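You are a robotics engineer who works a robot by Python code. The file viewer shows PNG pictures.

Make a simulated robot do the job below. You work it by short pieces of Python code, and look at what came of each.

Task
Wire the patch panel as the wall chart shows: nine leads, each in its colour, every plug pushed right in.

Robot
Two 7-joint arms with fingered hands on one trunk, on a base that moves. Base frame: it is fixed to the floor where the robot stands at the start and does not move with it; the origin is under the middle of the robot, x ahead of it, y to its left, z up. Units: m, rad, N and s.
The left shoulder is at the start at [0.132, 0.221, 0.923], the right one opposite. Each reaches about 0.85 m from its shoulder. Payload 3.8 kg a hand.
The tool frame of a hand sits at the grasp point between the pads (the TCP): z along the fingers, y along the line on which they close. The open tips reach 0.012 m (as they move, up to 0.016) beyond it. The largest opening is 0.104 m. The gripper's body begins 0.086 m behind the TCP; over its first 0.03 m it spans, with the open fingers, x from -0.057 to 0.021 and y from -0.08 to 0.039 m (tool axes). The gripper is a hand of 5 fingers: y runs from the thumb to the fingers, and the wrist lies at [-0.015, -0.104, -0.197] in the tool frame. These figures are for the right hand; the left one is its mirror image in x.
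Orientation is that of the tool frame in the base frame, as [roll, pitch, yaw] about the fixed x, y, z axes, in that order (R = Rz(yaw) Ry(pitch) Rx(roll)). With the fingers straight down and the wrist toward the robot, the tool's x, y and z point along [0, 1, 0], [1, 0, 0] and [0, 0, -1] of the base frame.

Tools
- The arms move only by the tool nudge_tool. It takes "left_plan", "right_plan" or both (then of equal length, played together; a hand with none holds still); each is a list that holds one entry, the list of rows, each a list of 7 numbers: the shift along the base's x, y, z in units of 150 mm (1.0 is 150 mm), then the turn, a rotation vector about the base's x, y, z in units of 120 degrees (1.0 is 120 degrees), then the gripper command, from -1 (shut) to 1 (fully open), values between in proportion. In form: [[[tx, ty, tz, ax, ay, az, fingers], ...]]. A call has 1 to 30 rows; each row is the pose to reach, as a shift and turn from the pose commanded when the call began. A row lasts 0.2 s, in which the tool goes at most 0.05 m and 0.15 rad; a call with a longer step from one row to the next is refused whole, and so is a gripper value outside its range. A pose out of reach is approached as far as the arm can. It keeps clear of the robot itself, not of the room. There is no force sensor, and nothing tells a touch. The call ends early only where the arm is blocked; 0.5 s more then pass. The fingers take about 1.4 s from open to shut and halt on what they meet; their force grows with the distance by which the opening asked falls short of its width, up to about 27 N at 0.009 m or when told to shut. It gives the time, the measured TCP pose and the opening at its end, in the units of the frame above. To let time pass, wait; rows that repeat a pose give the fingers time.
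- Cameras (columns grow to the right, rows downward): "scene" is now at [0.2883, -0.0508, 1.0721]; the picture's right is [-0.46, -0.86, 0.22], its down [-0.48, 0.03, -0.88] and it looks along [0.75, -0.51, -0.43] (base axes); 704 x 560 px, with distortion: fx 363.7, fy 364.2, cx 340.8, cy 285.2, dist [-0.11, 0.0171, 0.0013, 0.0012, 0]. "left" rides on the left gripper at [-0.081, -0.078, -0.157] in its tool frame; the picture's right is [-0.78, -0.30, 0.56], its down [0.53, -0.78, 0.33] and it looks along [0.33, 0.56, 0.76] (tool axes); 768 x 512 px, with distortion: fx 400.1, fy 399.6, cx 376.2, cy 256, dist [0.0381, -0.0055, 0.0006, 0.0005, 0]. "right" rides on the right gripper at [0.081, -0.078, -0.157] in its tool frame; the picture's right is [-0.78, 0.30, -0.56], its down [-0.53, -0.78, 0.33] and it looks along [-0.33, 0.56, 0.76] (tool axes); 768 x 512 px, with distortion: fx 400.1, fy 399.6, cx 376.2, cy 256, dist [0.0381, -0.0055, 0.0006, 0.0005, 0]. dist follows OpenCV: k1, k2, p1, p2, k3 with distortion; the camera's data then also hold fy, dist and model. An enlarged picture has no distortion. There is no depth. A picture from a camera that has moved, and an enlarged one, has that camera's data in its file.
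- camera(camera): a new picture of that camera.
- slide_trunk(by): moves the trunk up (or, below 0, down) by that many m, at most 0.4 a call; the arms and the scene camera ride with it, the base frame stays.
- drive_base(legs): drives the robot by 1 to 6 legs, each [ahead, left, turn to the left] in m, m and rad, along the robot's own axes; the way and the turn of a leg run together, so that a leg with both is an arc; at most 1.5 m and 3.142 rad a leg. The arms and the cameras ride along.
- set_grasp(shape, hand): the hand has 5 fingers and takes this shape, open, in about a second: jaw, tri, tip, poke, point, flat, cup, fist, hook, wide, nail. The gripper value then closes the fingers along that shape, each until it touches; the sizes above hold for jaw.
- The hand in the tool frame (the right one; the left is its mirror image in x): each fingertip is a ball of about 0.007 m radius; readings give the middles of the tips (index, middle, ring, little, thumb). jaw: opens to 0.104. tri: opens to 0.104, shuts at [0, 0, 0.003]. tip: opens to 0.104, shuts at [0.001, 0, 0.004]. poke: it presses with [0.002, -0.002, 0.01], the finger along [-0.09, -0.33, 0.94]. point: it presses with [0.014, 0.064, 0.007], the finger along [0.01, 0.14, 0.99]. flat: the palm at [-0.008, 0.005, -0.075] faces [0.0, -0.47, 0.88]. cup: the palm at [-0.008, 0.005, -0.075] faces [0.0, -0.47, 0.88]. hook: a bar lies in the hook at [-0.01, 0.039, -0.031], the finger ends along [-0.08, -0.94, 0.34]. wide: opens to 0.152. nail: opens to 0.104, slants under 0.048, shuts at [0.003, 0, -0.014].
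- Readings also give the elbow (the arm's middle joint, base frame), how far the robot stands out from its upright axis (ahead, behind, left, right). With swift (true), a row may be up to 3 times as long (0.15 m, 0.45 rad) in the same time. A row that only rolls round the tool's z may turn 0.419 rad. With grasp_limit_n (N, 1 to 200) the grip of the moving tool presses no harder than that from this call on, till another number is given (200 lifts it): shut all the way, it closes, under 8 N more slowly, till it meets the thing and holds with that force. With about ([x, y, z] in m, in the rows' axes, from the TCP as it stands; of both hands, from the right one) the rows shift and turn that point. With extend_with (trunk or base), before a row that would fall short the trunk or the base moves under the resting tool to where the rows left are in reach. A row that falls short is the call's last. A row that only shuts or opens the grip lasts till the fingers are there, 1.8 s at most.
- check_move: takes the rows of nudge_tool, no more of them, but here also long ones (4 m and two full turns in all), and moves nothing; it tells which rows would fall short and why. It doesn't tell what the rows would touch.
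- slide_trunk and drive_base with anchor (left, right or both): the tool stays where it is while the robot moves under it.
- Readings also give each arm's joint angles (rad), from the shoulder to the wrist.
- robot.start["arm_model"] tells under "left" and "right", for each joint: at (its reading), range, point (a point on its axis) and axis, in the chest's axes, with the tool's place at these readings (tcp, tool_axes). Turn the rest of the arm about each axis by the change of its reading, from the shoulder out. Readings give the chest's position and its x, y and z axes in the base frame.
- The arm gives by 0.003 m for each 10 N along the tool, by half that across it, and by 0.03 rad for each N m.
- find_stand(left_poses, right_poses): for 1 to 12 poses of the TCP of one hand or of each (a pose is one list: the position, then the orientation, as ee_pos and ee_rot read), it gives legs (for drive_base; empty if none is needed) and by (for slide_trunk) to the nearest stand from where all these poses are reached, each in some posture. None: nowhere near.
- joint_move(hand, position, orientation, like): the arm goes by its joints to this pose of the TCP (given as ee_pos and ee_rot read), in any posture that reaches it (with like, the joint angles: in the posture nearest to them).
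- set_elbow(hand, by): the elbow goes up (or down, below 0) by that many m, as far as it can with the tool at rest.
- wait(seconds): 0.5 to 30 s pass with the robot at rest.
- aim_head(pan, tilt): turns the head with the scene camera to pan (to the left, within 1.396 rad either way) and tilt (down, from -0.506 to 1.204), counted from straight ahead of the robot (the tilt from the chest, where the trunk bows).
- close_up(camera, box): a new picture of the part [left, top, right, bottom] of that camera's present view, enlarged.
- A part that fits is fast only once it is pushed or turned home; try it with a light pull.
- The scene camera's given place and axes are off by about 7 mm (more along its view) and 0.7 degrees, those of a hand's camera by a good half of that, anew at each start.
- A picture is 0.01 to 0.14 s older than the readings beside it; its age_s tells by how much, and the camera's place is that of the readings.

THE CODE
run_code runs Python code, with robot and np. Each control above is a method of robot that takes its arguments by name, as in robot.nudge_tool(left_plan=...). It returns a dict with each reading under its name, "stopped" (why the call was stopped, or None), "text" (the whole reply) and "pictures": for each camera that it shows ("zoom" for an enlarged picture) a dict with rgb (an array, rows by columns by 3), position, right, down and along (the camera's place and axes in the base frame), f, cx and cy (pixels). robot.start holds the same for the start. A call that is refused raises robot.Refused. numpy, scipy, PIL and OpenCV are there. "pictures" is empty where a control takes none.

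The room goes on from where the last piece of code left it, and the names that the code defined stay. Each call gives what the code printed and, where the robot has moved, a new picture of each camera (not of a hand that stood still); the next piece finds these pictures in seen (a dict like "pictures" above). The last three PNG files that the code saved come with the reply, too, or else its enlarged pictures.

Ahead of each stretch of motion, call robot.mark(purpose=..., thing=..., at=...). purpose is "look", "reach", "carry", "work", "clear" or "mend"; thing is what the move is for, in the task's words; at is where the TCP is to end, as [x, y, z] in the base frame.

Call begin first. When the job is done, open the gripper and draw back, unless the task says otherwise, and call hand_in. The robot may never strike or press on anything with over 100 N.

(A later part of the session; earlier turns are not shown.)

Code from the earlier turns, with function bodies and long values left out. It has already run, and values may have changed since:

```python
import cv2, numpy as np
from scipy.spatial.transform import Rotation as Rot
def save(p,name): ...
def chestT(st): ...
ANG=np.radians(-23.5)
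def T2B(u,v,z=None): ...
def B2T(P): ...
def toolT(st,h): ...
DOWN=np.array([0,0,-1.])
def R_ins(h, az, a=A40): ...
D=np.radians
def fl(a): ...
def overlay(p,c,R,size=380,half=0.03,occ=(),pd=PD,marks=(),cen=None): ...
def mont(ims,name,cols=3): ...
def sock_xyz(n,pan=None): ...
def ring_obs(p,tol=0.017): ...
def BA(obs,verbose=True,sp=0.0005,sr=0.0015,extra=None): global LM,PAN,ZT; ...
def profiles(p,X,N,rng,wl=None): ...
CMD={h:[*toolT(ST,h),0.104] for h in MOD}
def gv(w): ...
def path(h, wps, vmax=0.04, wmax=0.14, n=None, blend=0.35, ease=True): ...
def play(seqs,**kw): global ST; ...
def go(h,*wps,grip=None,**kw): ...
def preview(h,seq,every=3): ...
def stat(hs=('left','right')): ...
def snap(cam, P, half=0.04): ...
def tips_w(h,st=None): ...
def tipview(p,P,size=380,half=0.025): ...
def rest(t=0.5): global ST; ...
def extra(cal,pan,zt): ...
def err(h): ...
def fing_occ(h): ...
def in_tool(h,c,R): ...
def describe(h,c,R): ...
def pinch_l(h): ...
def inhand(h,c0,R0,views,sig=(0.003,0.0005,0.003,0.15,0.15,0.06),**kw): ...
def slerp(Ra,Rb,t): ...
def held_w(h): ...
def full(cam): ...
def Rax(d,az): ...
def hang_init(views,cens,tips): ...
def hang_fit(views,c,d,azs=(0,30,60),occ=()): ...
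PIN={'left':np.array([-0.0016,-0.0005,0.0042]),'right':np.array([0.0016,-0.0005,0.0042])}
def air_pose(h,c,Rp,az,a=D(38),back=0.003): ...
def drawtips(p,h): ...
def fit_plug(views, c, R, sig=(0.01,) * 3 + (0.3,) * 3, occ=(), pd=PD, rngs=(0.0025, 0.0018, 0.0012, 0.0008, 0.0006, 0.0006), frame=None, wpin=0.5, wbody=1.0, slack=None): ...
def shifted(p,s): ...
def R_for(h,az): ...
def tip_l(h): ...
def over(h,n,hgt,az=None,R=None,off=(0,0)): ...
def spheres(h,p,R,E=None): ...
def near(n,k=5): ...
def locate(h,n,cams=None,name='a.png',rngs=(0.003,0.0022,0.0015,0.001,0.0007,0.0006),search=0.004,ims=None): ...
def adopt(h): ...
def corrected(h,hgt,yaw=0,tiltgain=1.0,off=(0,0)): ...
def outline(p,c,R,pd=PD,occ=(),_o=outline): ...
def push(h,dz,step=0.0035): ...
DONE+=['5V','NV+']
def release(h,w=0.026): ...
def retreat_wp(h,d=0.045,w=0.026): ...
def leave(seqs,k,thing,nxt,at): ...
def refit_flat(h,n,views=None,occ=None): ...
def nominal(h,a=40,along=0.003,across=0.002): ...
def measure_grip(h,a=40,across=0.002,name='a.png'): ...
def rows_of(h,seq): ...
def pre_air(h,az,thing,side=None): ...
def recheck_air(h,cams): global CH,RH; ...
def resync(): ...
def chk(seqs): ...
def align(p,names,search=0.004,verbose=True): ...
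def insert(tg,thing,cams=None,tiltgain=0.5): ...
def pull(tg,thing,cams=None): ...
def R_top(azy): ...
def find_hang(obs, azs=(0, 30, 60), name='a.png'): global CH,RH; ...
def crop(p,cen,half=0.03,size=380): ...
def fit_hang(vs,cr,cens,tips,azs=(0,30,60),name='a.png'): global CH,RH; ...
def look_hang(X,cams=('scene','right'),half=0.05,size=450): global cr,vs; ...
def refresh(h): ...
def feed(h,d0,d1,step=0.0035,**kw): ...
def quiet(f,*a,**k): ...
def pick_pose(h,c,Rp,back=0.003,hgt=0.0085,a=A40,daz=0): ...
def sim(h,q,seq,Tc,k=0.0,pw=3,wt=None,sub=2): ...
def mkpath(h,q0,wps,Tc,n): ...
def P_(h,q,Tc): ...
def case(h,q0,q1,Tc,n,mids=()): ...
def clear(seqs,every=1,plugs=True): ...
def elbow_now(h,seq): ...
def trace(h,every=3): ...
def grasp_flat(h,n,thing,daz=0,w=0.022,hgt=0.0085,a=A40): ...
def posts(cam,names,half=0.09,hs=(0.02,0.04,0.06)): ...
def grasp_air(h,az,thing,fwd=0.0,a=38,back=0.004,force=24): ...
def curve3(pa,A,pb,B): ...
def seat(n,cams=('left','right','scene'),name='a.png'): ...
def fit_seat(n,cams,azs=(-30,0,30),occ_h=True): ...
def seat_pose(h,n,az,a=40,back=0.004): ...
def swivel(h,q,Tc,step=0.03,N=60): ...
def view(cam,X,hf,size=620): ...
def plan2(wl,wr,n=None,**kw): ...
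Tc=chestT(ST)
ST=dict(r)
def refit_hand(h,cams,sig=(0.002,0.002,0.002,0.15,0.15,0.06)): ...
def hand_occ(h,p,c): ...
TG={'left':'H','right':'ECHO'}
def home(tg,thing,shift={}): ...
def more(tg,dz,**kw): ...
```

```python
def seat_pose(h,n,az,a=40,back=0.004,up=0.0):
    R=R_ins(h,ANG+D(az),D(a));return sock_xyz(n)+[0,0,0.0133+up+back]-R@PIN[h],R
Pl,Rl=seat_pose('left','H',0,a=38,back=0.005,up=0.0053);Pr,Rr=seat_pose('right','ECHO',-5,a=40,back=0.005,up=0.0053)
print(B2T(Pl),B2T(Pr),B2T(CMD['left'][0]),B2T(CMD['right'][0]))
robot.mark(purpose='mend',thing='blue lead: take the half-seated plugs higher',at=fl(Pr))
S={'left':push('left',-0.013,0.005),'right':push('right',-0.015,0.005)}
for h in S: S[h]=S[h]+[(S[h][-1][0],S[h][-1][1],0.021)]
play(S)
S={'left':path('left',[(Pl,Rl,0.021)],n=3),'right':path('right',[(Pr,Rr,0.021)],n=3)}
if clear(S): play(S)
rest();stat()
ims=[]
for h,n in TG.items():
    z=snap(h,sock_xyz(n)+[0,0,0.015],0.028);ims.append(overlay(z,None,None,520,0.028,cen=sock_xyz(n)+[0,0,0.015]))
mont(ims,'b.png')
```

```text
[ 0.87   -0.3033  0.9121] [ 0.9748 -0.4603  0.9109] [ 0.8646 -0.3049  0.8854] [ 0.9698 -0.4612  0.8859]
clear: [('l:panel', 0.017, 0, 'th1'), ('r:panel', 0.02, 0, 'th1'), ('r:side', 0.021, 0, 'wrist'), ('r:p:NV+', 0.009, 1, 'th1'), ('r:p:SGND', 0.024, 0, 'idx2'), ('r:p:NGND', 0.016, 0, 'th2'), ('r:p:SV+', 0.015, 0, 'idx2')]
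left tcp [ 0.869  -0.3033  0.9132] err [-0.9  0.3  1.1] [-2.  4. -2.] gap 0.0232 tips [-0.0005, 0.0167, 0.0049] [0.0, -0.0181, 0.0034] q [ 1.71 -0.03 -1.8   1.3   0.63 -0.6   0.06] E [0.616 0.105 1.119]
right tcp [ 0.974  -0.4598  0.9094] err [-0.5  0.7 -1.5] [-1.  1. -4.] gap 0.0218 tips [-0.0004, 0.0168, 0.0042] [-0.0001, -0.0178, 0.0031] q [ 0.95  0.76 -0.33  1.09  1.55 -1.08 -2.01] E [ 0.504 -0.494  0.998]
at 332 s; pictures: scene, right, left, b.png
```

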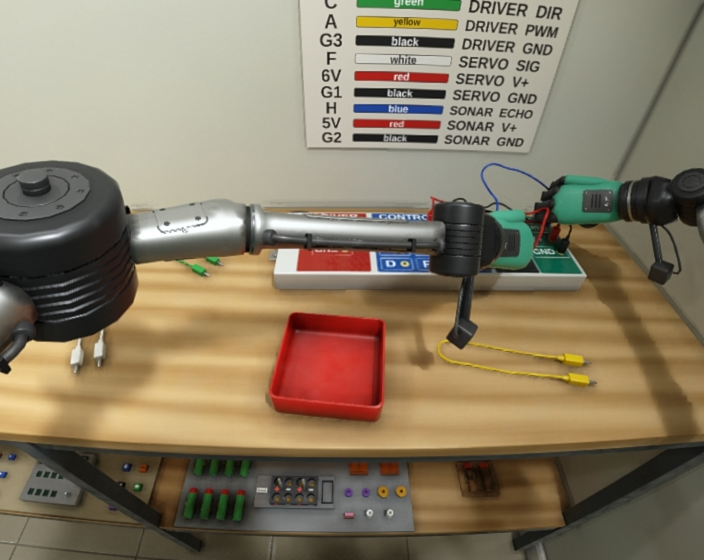

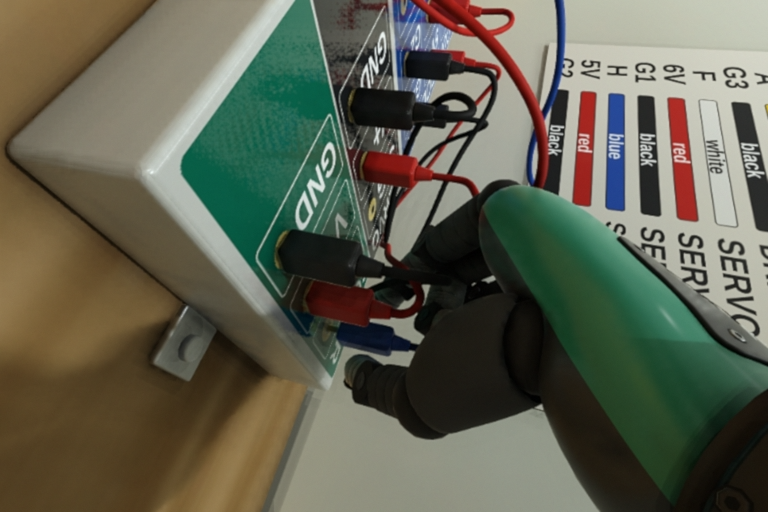

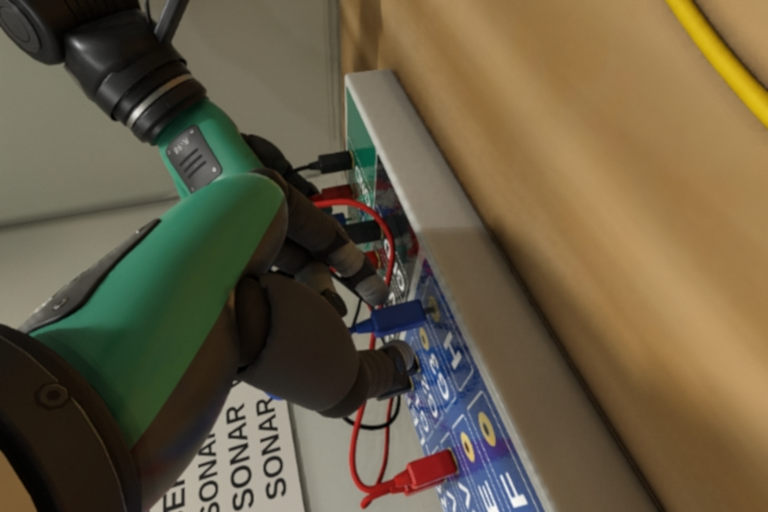

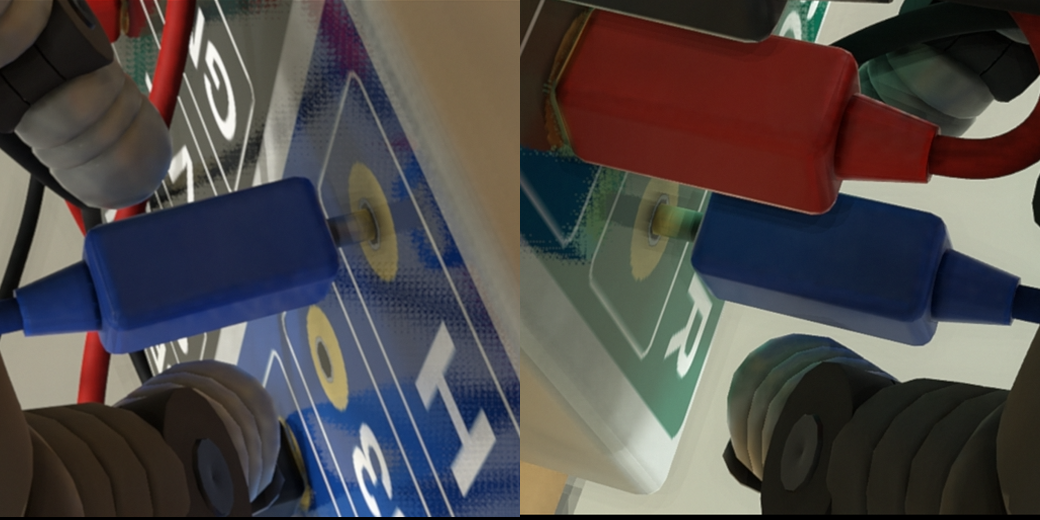

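```python
robot.mark(purpose='work',thing='blue lead: H and SONAR ECHO',at=fl(CMD['right'][0]+DOWN*0.006))
play({h:[(CMD[h][0]-0.6*err(h),CMD[h][1],0.021),(CMD[h][0]-0.6*err(h),CMD[h][1],0.0)] for h in TG},grasp_limit_n=26);rest();stat()
ims=[]
for h,n in TG.items():
    z=snap(h,sock_xyz(n)+[0,0,0.015],0.028);ims.append(overlay(z,None,None,520,0.028,cen=sock_xyz(n)+[0,0,0.015]))
mont(ims,'a.png')
play({h:push(h,0.0175,0.0035) for h in TG});rest();stat();ims=[]
for h,n in TG.items():
    z=snap(h,sock_xyz(n)+[0,0,0.008],0.02);ims.append(overlay(z,None,None,420,0.02,cen=sock_xyz(n)+[0,0,0.008]))
mont(ims,'b.png')
```

```text
left tcp [ 0.8703 -0.3027  0.9121] err [-0.   0.6  0.6] [-3.  4. -1.] gap 0.0071 tips [-0.0015, 0.0101, 0.0039] [-0.0005, -0.0096, 0.0028] q [ 1.7  -0.02 -1.8   1.3   0.63 -0.59  0.06] E [0.618 0.108 1.117]
right tcp [ 0.9746 -0.4593  0.9111] err [-0.1  1.5 -0.7] [-0.  1. -5.] gap 0.0007 tips [0.0016, 0.0087, 0.0052] [-0.001, -0.0107, 0.0034] q [ 0.95  0.76 -0.33  1.09  1.55 -1.08 -2.01] E [ 0.502 -0.497  0.997]
left tcp [ 0.868  -0.3037  0.9031] err [-2.5  0.6  9.1] [-16.  -6.  -3.] gap 0.0071 tips [-0.0015, 0.0101, 0.0039] [0.0022, -0.0091, 0.0016] q [ 1.62 -0.02 -1.74  1.28  0.56 -0.6   0.02] E [0.617 0.105 1.096]
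right tcp [ 0.9732 -0.4593  0.9059] err [-1.4  2.  11.6] [ -1. -21.  -8.] gap 0.0006 tips [0.0024, 0.0097, 0.0059] [-0.005, -0.0103, 0.0019] q [ 0.93  0.74 -0.32  1.07  1.56 -1.06 -2.05] E [ 0.504 -0.488  0.994]
at 336 s; pictures: scene, right, left, a.png, b.png
```

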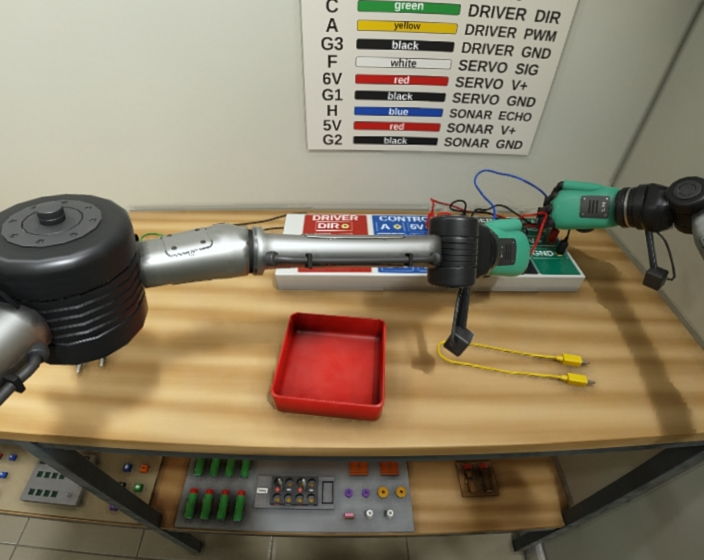

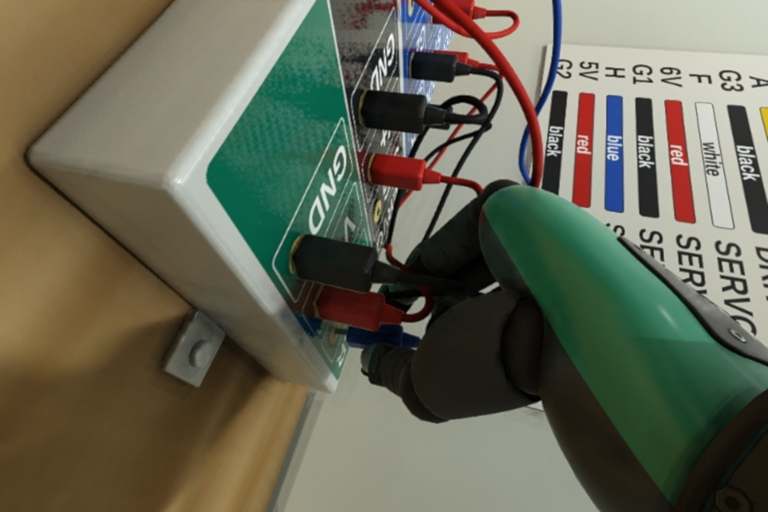

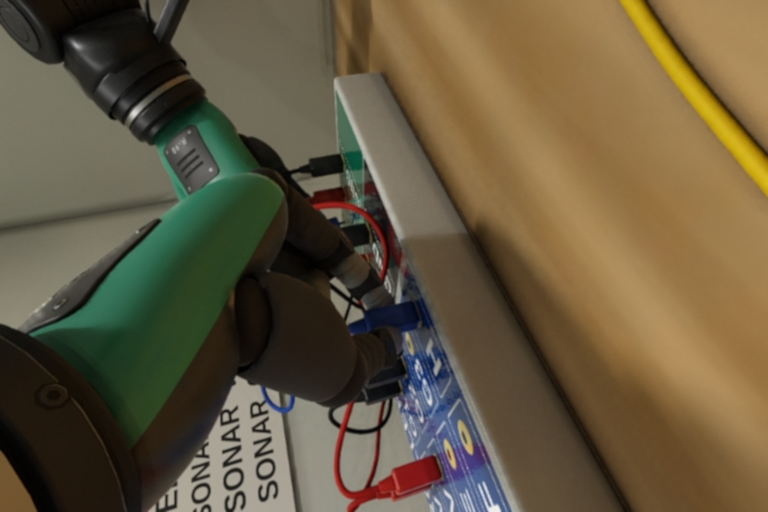

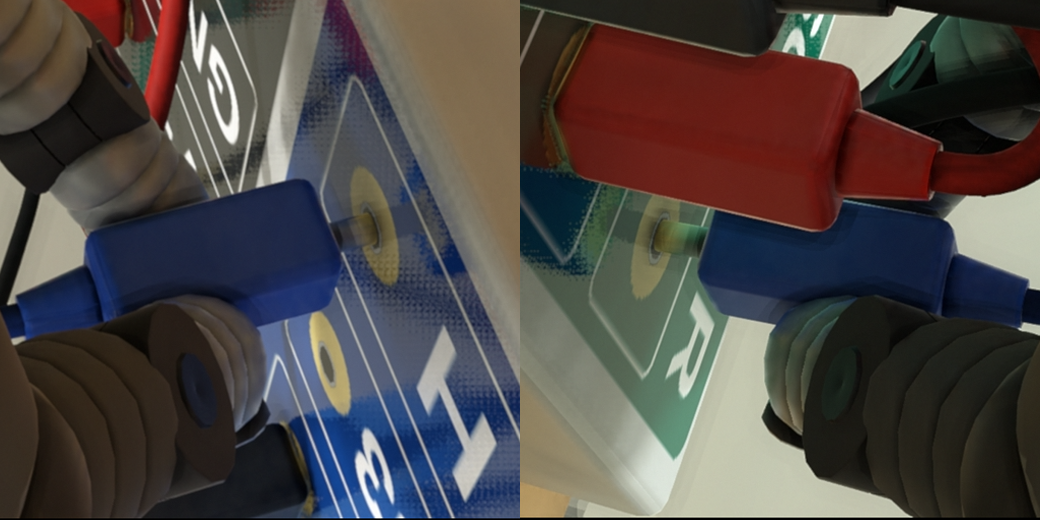

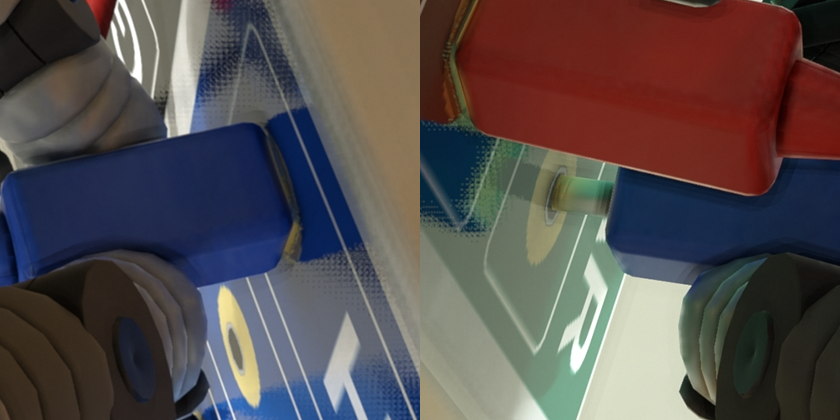

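```python
play({'left':push('left',-0.013,0.0045),'right':push('right',0.0035,0.0012)});rest();stat();ims=[]
for h,n in TG.items():
    z=snap(h,sock_xyz(n)+[0,0,0.008],0.02);ims.append(overlay(z,None,None,420,0.02,cen=sock_xyz(n)+[0,0,0.008]))
mont(ims,'b.png')
save(view('right',T2B(0.95,-0.455,0.915),0.04),'a.png');save(snap('scene',T2B(0.95,-0.44,0.92),0.05),'c.png')
```

```text
left tcp [ 0.869  -0.3031  0.9068] err [-1.4  0.7 -0.2] [-3. -0. -2.] gap 0.0071 tips [-0.0015, 0.0101, 0.0039] [-0.0014, -0.0102, 0.0014] q [ 1.64 -0.02 -1.74  1.29  0.6  -0.61 -0.  ] E [0.618 0.109 1.104]
right tcp [ 0.9721 -0.4595  0.9056] err [-2.4  2.3 14.8] [  1. -21.  -6.] gap 0.0008 tips [0.0024, 0.0097, 0.0059] [-0.0071, -0.0087, 0.0022] q [ 0.93  0.74 -0.31  1.08  1.56 -1.06 -2.05] E [ 0.502 -0.492  0.994]
at 338 s; pictures: scene, left, b.png, a.png, c.png
```

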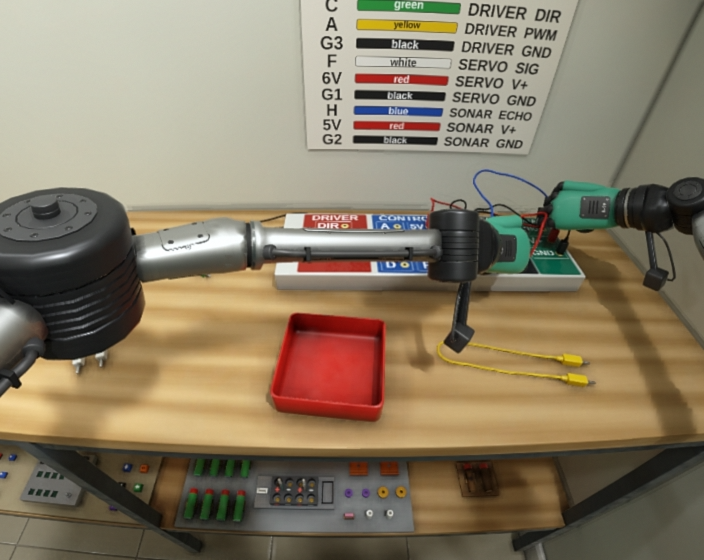

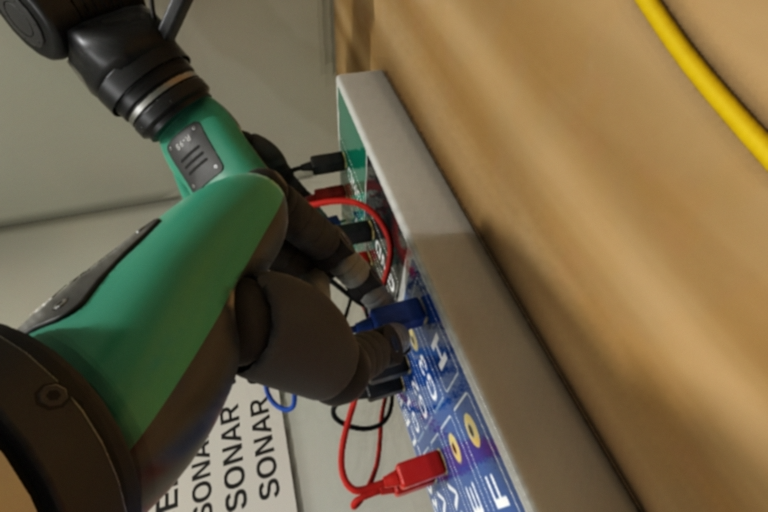

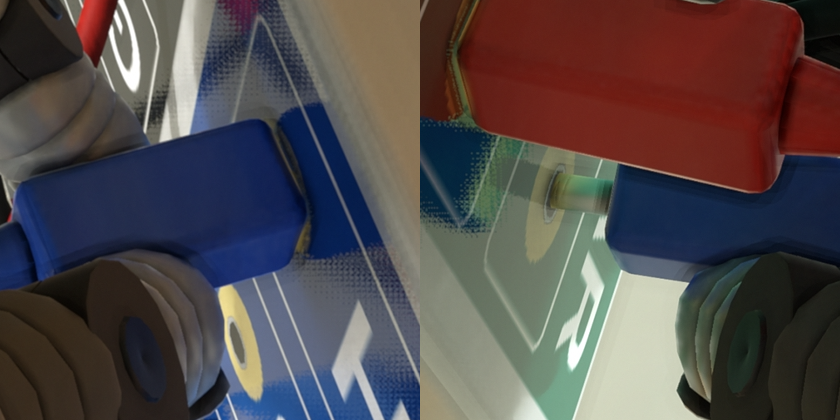

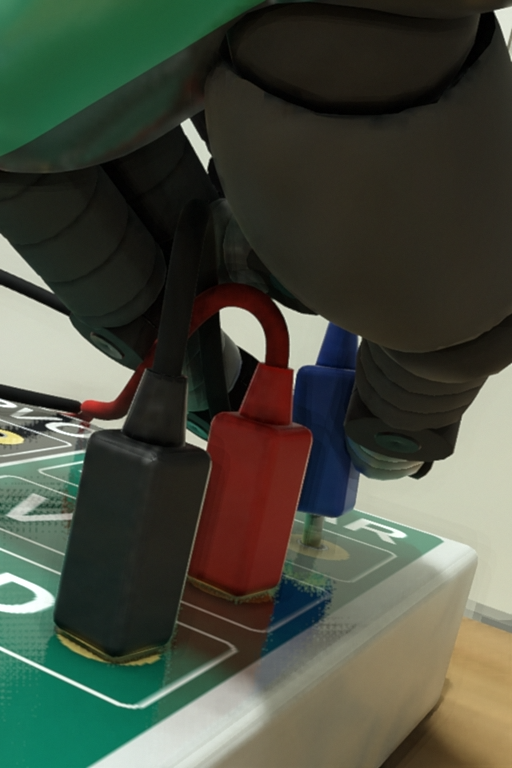

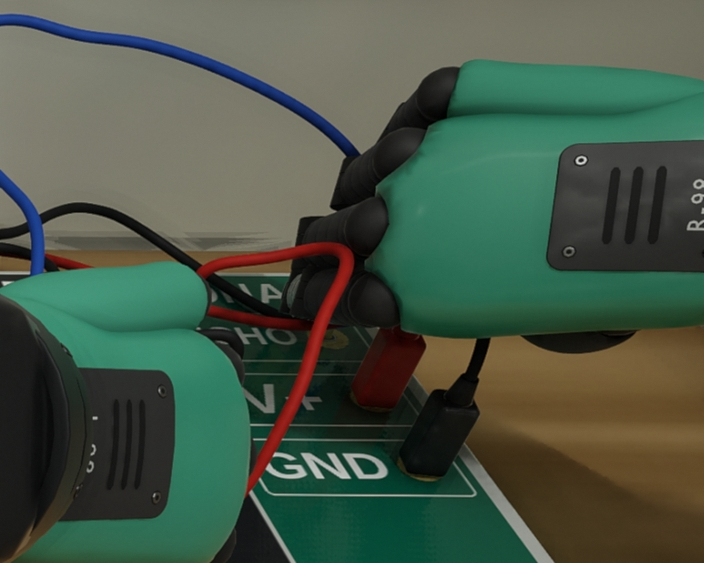

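```python
DONE.append('H')
p,R,g=CMD['right']
s=[(p+T2B(0,-0.0015,0.002),R,g),(p+T2B(0,-0.003,0.002),R,g),(p+T2B(0,-0.003,0.0),R,g)]
play({'right':s});rest();stat(['right'])
z=snap('right',sock_xyz('ECHO')+[0,0,0.015],0.028);mont([overlay(z,None,None,520,0.028,cen=sock_xyz('ECHO')+[0,0,0.015])],'b.png')
```

```text
right tcp [ 0.972  -0.4597  0.9049] err [-1.4  4.8 14.1] [  3. -22.  -4.] gap 0.0008 tips [0.0024, 0.0097, 0.0059] [-0.0071, -0.0087, 0.0022] q [ 0.93  0.74 -0.31  1.07  1.57 -1.06 -2.06] E [ 0.499 -0.492  0.994]
at 339 s; pictures: scene, b.png
```

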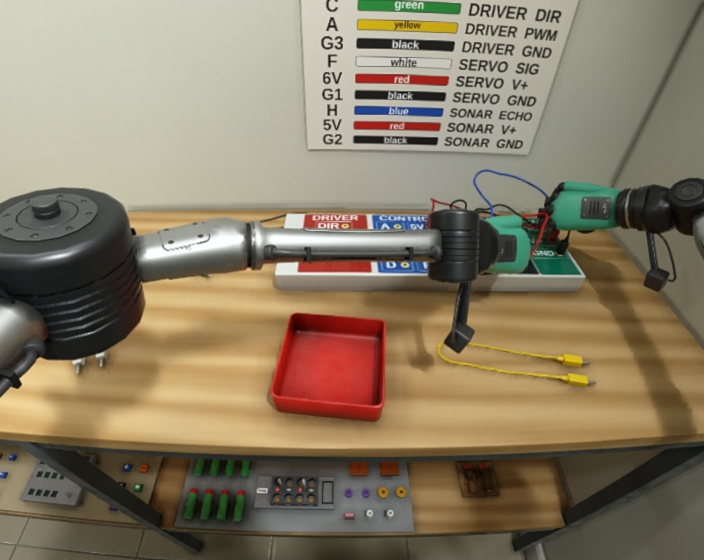

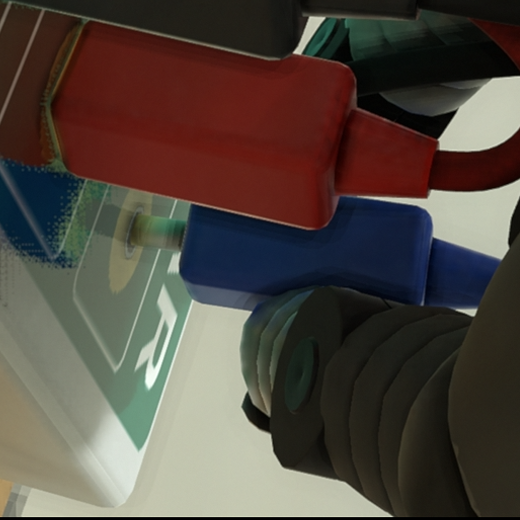

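```python
def lean(h,n,up=0.0053,az=-5):
    X=sock_xyz(n);c0=X+[0,0,0.0133+up];z=snap(h,c0,0.03);q=align(z,near(n),0.004) or z;q['occ']=hand_occ(h,q,c0);out=[]
    for du,dv in ((0,0),(0,0.1),(-0.1,0.1),(0.1,0.1),(0,-0.1)):
        d=-T2B(du,dv,1);d/=np.linalg.norm(d);c=X-d*(0.0133+up)+DOWN*0
        cc,R,inl=fit_plug([q],c,Rax(d,ANG+D(az)),(0.001,0.001,0.001,0.1,0.1,0.15),rngs=(0.0015,0.001,0.0008,0.0006),wpin=0.7);out.append((inl[0],cc,R))
        d=R[:,2];m=cc+d*((X-cc)[2]/d[2]);print(inl,'top leans deg',np.round(-np.degrees(B2T(d)[:2]),1),'mouth',np.round(B2T(m-X)*1000,1),'c',np.round(B2T(cc-X)*1000,1),'face %.0f'%((np.degrees(np.arctan2(R[1,0],R[0,0])-ANG)+45)%90-45))
    _,cc,R=max(out,key=lambda o:o[0]);mont([overlay(q,cc,R,600,0.028,occ=q['occ'],marks=[X,X+[0,0,0.02],X+[0,0,0.04]],cen=c0)],'a.png')
lean('right','ECHO');print(B2T(tips_w('right')[0]-sock_xyz('ECHO'))*1000,B2T(tips_w('right')[-1]-sock_xyz('ECHO'))*1000);print(ST['right_fingertips'])
save(snap('left',sock_xyz('ECHO')+[0,0,0.02],0.04),'b.png')
```

```text
right [('ECHO', [0.1, 0.8], 0.41)]
[0.81] top leans deg [-0.2  3.1] mouth [-0.   0.9  0. ] c [-0.1  2.  19.6] face 6
[1.0] top leans deg [1.5 6.3] mouth [-0.5  0.5  0. ] c [-0.   2.7 19.4] face 3
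[0.96] top leans deg [-5.5  6.3] mouth [0.1 0.6 0. ] c [-1.8  2.8 19.3] face -4
[0.96] top leans deg [4.4 6.3] mouth [0.2 0.8 0. ] c [ 1.6  3.  19.1] face 5
[0.62] top leans deg [ 3.7 -6.6] mouth [-1.5  0.9  0. ] c [-0.3 -1.3 19.2] face -7
[-0.6795 10.6769 14.5413] [ 0.7193 -8.0534 24.0134]
[[0.0024, 0.0097, 0.0059], [-0.0091, -0.002, -0.059], [-0.0247, -0.0053, -0.0658], [-0.037, -0.0054, -0.0712], [-0.0071, -0.0087, 0.0022]]
at 339 s; pictures: a.png, b.png
```

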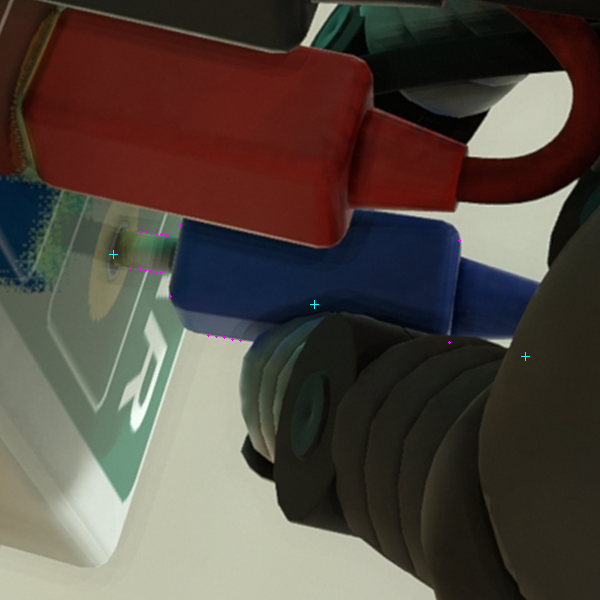

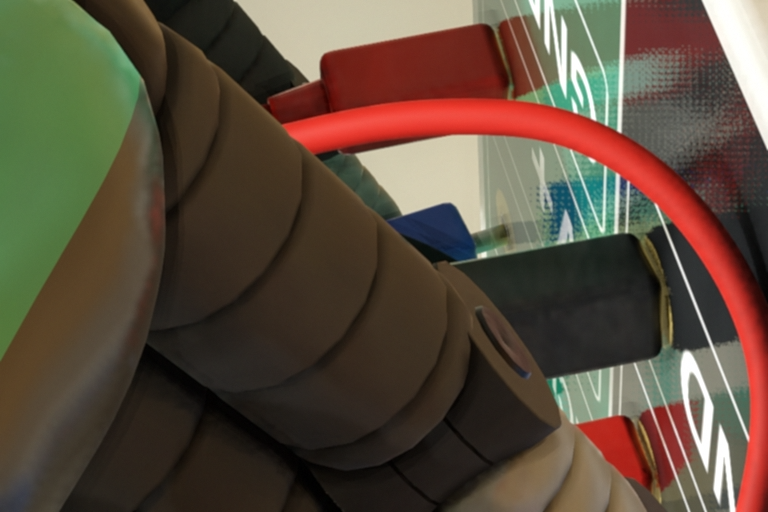

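```python
Pr,Rr=seat_pose('right','ECHO',-5,a=40,back=0.0205,up=0.0053);Pr=Pr+T2B(0.0005,-0.0015,0.0005)
p,R,g=CMD['right'];p2=p+T2B(0,0.003,0.0145)
robot.mark(purpose='mend',thing='blue lead: press the ECHO plug by its shoulder',at=fl(Pr))
play({'right':[(p+(p2-p)*k/3,R,0.0) for k in (1,2,3)]+[(p2,R,0.019)]})
s=path('right',[(Pr,Rr,0.019)],n=3);clear({'right':s});play({'right':s});rest();stat(['right'])
lean('right','ECHO');print(B2T(tips_w('right')[0]-sock_xyz('ECHO'))*1000,B2T(tips_w('right')[-1]-sock_xyz('ECHO'))*1000)
save(view('right',T2B(0.965,-0.458,0.92),0.035),'b.png')
```

```text
clear: [('r:side', 0.025, 2, 'wrist'), ('r:p:NV+', 0.01, 0, 'th1'), ('r:p:NGND', 0.021, 0, 'th2'), ('r:p:SV+', 0.018, 0, 'idx2')]
right tcp [ 0.9753 -0.4619  0.9271] err [-0.1 -0.1  0.2] [-1.  2. -4.] gap 0.0222 tips [0.0004, 0.017, 0.0043] [0.0008, -0.0182, 0.0028] q [ 0.97  0.76 -0.32  1.09  1.53 -1.1  -1.99] E [ 0.503 -0.495  1.006]
  right [('ECHO', [-0.8, 1.9], 0.52)]
[0.97] top leans deg [0.6 2.2] mouth [-0.3  0.6  0. ] c [-0.   1.3 19.5] face 4
[0.98] top leans deg [1.  2.4] mouth [0.1 0.7 0. ] c [ 0.4  1.5 19.3] face 3
[0.97] top leans deg [-0.9  1.7] mouth [-0.6  0.4  0. ] c [-0.9  1.  19.7] face 5
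[0.95] top leans deg [3.4 3.2] mouth [0.7 0.9 0. ] c [ 1.9  2.  18.8] face 2
[0.65] top leans deg [ 0.8 -8.9] mouth [-0.3  1.1  0. ] c [ 0.  -1.8 18.8] face -8
[ 3.1788 15.6851 39.0895] [ -1.434  -19.2384  39.8084]
at 342 s; pictures: scene, right, a.png, b.png
```

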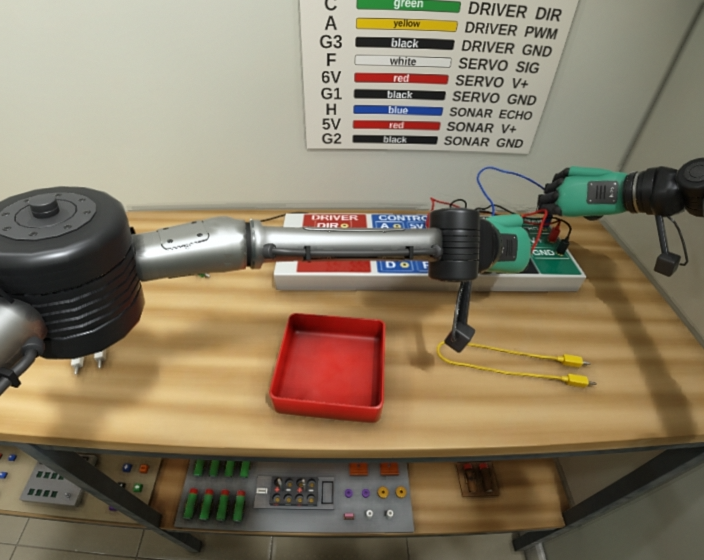

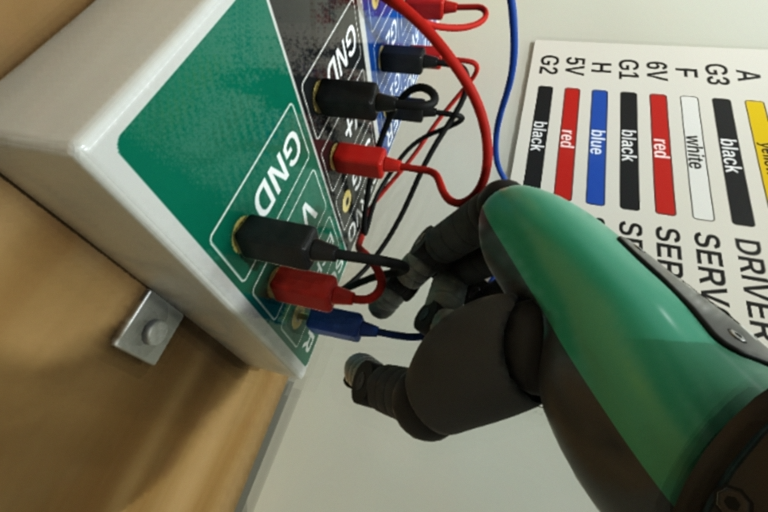

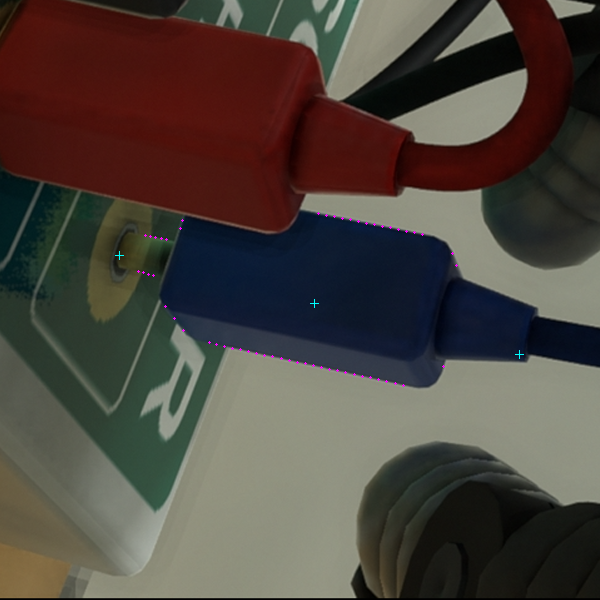

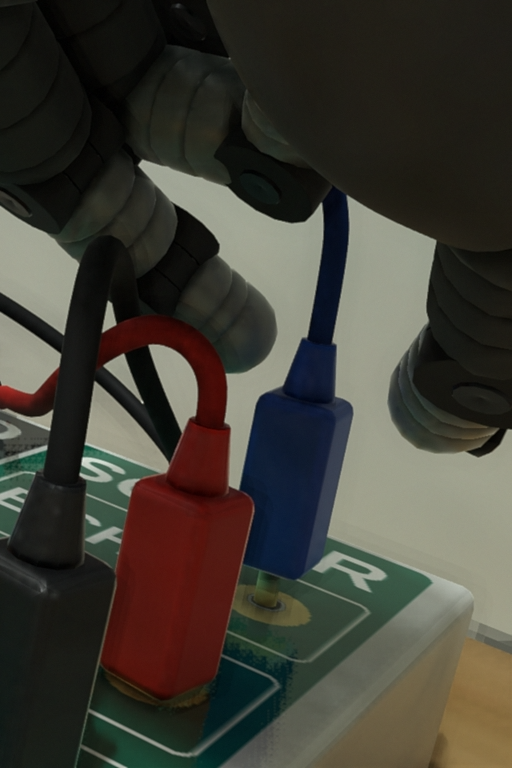

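```python
p,R,g=CMD['right'];p=p+T2B(-0.0007,0.001,0)
robot.mark(purpose='work',thing='blue lead: SONAR ECHO',at=fl(p+DOWN*0.008))
play({'right':[(p,R,0.019),(p,R,0.0)]},grasp_limit_n=16);stat(['right']);save(view('right',T2B(0.97,-0.459,0.912),0.03),'a.png')
play({'right':push('right',0.018,0.0036)});rest();stat(['right']);save(view('right',T2B(0.97,-0.459,0.912),0.03),'b.png')
print(B2T(tips_w('right')[0]-sock_xyz('ECHO'))*1000,B2T(tips_w('right')[-1]-sock_xyz('ECHO'))*1000)
```

```text
right tcp [ 0.974  -0.46    0.9265] err [-0.2  1.  -0.4] [-2. -2. -4.] gap 0.0003 tips [0.0013, 0.0076, 0.0037] [0.0003, -0.0086, 0.0036] q [ 0.97  0.76 -0.32  1.1   1.53 -1.1  -1.99] E [ 0.504 -0.494  1.003]
right tcp [ 0.974  -0.4603  0.9219] err [-0.3  0.7 13. ] [ -2. -22.  -7.] gap 0.0003 tips [0.0006, 0.007, 0.0038] [-0.0026, -0.0075, 0.0026] q [ 0.94  0.75 -0.31  1.1   1.55 -1.08 -2.01] E [ 0.5   -0.496  1.   ]
[ 0.5845  7.4248 34.2073] [ 0.2868 -7.1407 37.3197]
at 346 s; pictures: scene, right, a.png, b.png
```

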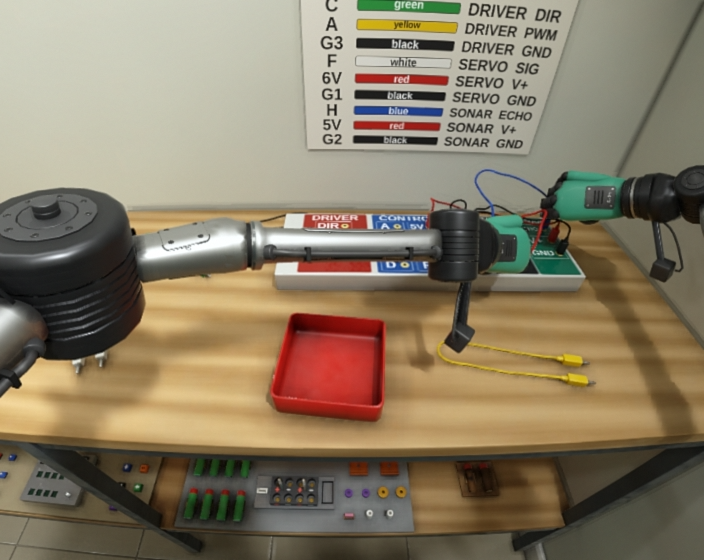

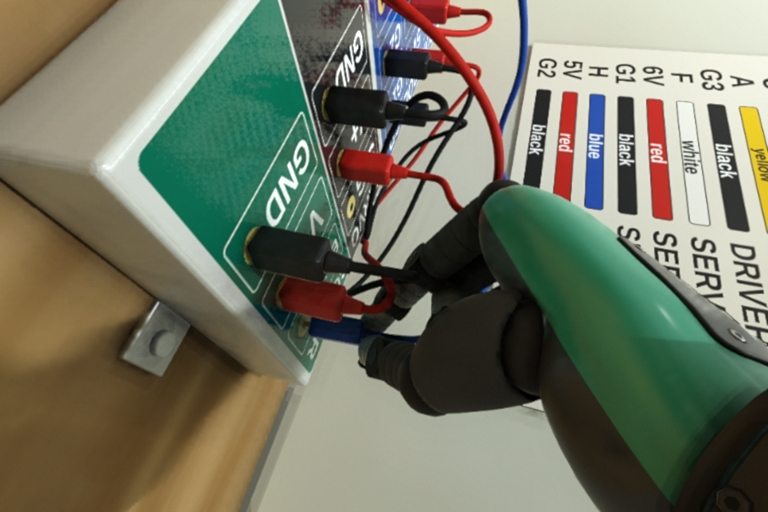

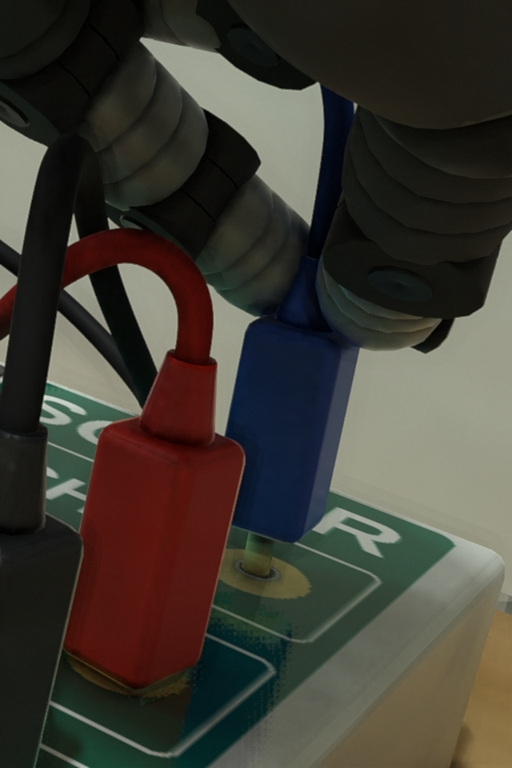

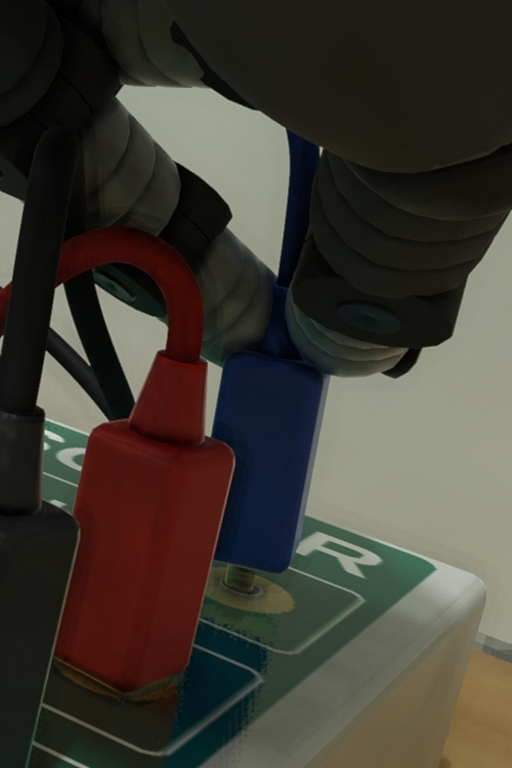

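```python
T1=chestT(ST);P=toolT(ST,'right')[0];Pl_=np.linalg.inv(T1)@np.r_[P,1]
print('chest shift',B2T(T1[:3,3]-Tc[:3,3])*1000,'rot mrad',B2T(Rot.from_matrix(T1[:3,:3]@Tc[:3,:3].T).as_rotvec())*1000,'tcp part',B2T(P-(Tc@Pl_)[:3])*1000)
print(B2T(Rot.from_matrix(toolT(ST,'right')[1]@CMD['right'][1].T).as_rotvec())*1000);stat()
print(ST['text'])
lean('right','ECHO',up=0.0045)
```

```text
chest shift [-2.209   0.5661  0.2   ] rot mrad [-1.0864 -2.335   0.0066] tcp part [-1.6967  0.3335  2.2216]
[  7.2667 -21.1321  -6.8995]
left tcp [ 0.8696 -0.3021  0.9074] err [-0.4  1.4  0.4] [-5.  3. -1.] gap 0.0071 tips [-0.0015, 0.0101, 0.0039] [-0.0005, -0.0096, 0.0017] q [ 1.64 -0.02 -1.74  1.29  0.6  -0.61 -0.  ] E [0.615 0.107 1.102]
right tcp [ 0.974  -0.4603  0.9219] err [-0.3  0.7 13. ] [ -2. -22.  -7.] gap 0.0003 tips [0.0006, 0.007, 0.0038] [-0.0026, -0.0075, 0.0026] q [ 0.94  0.75 -0.31  1.1   1.55 -1.08 -2.01] E [ 0.5   -0.496  1.   ]
time_s: 346.3
left_ee_pos: [0.677, -0.6238, 0.9074]
left_ee_rot: [3.132, -0.907, -0.404]
left_finger_gap: 0.0071
left_shape: tip
left_fingertips: [[-0.0015, 0.0101, 0.0039], [0.0076, -0.0032, -0.0578], [0.0251, -0.0041, -0.0659], [0.0375, -0.0048, -0.0707], [-0.0005, -0.0096, 0.0017]]
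left_joint angles: [1.637, -0.019, -1.742, 1.29, 0.602, -0.609, -0.002]
left_elbow: [0.6069, -0.1476, 1.1016]
right_ee_pos: [0.7097, -0.8105, 0.9219]
right_ee_rot: [3.127, 0.893, 2.626]
right_finger_gap: 0.0003
right_shape: tip
right_fingertips: [[0.0006, 0.007, 0.0038], [-0.0087, -0.0018, -0.0597], [-0.0251, -0.0047, -0.0663], [-0.0374, -0.006, -0.0716], [-0.0026, -0.0075, 0.0026]]
right_joint angles: [0.944, 0.754, -0.307, 1.101, 1.546, -1.08, -2.014]
right_elbow: [0.2608, -0.6543, 0.9999]
trunk travel left (down, up): [-0.212, 0.245]
robot x, y, heading: [0.22, -0.185, -0.405]
stands out: [0.717, 0.382, 0.36, 0.533]
chest position: [0.2296, -0.1867, 1.1392]
chest axes: [[0.9065, -0.3929, -0.1548], [0.3976, 0.9176, -0.0009], [0.1424, -0.0607, 0.9879]]
head pan, tilt: [0.002, 0.62]
  right [('ECHO', [-0.3, 0.3], 0.46)]
[0.73] top leans deg [0.2 1.8] mouth [-0.7  0.2  0. ] c [-0.6  0.8 17.2] face -13
[1.0] top leans deg [1.3 4.2] mouth [-0.4  0.6  0. ] c [-0.   1.9 17.3] face 13
[1.0] top leans deg [-4.8  2.6] mouth [-0.5  0.8  0. ] c [-1.9  1.6 17. ] face 8
[1.0] top leans deg [4.5 5.3] mouth [-0.   0.7  0. ] c [ 1.3  2.3 16.7] face 12
[0.61] top leans deg [-3.4 -8.9] mouth [0.7 0.8 0. ] c [-0.3 -1.9 16.6] face -11
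at 346 s; pictures: a.png
```

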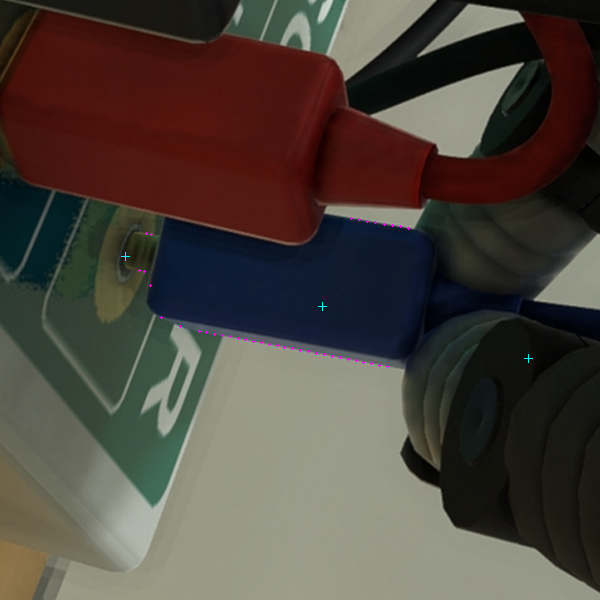

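```python
p,R,g=CMD['right']
play({'right':[(p+T2B(0,-0.0012,-0.0015),R,g),(p+T2B(0,-0.002,-0.004),R,g)]});rest();stat(['right'])
print(B2T(tips_w('right')[0]-sock_xyz('ECHO'))*1000,B2T(tips_w('right')[-1]-sock_xyz('ECHO'))*1000)
save(view('right',T2B(0.97,-0.459,0.905),0.028),'b.png')
```

```text
right tcp [ 0.9731 -0.4606  0.9206] err [-0.5  2.6 15.7] [ -3. -20.  -6.] gap 0.0003 tips [0.0006, 0.007, 0.0038] [-0.0026, -0.0075, 0.0026] q [ 0.94  0.75 -0.3   1.09  1.55 -1.08 -2.03] E [ 0.5   -0.496  1.   ]
[-0.3802  7.115  32.8916] [-0.6646 -7.4452 36.0301]
at 347 s; pictures: scene, right, b.png
```

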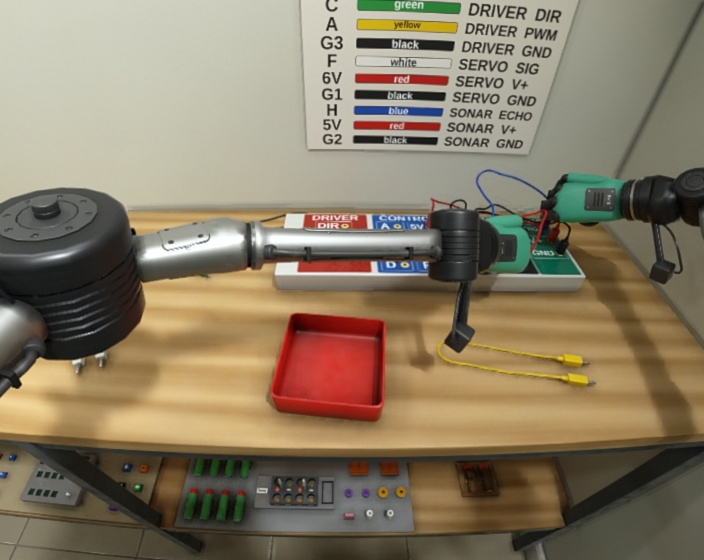

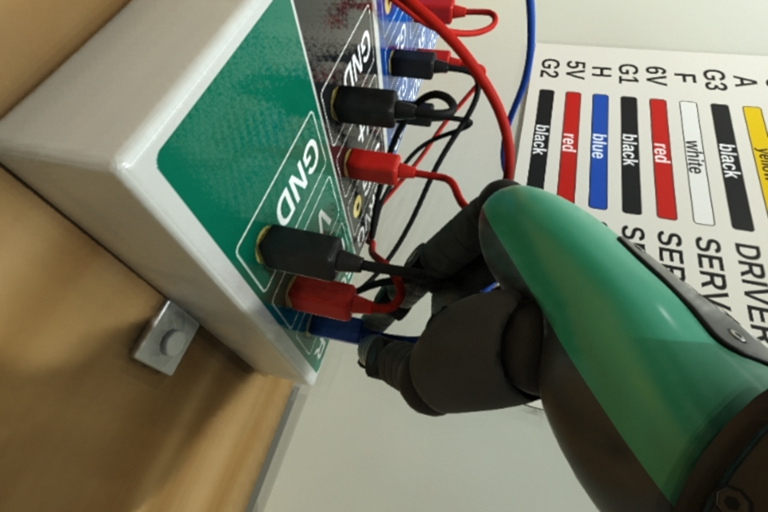

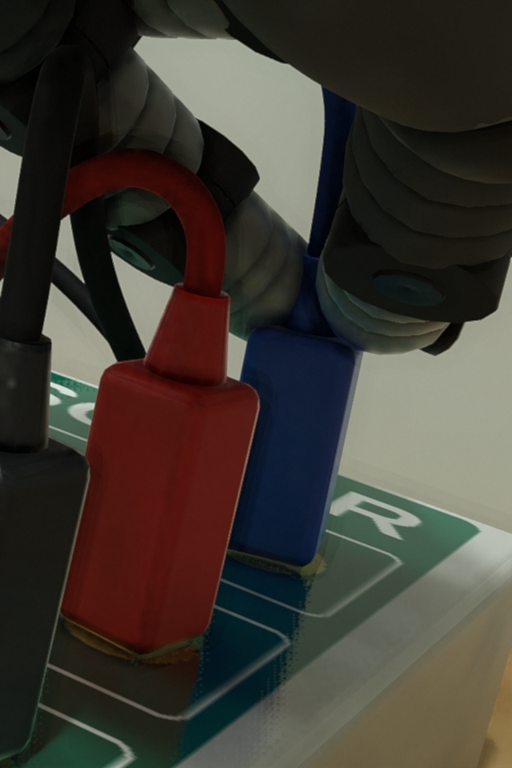

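```python
lean('right','ECHO',up=0.0,az=10);seat('ECHO',('right','left','scene'),'b.png')
```

```text
right [('ECHO', [-1.0, 1.9], 0.23)]
[1.0] top leans deg [-0.1  2.3] mouth [-0.3  0.8  0. ] c [-0.4  1.4 13.5] face 14
[1.0] top leans deg [0.8 2.7] mouth [-0.2  0.9  0. ] c [ 0.   1.5 13.3] face 13
[1.0] top leans deg [-3.1  1.3] mouth [-0.3  0.8  0. ] c [-1.   1.1 13.7] face 14
[0.94] top leans deg [4.8 4. ] mouth [-0.1  0.9  0. ] c [ 1.   1.8 12.9] face 13
[0.49] top leans deg [  3.4 -11.4] mouth [-1.1  2.   0. ] c [-0.3 -0.6 12.8] face 11
at 347 s; pictures: a.png, b.png
```

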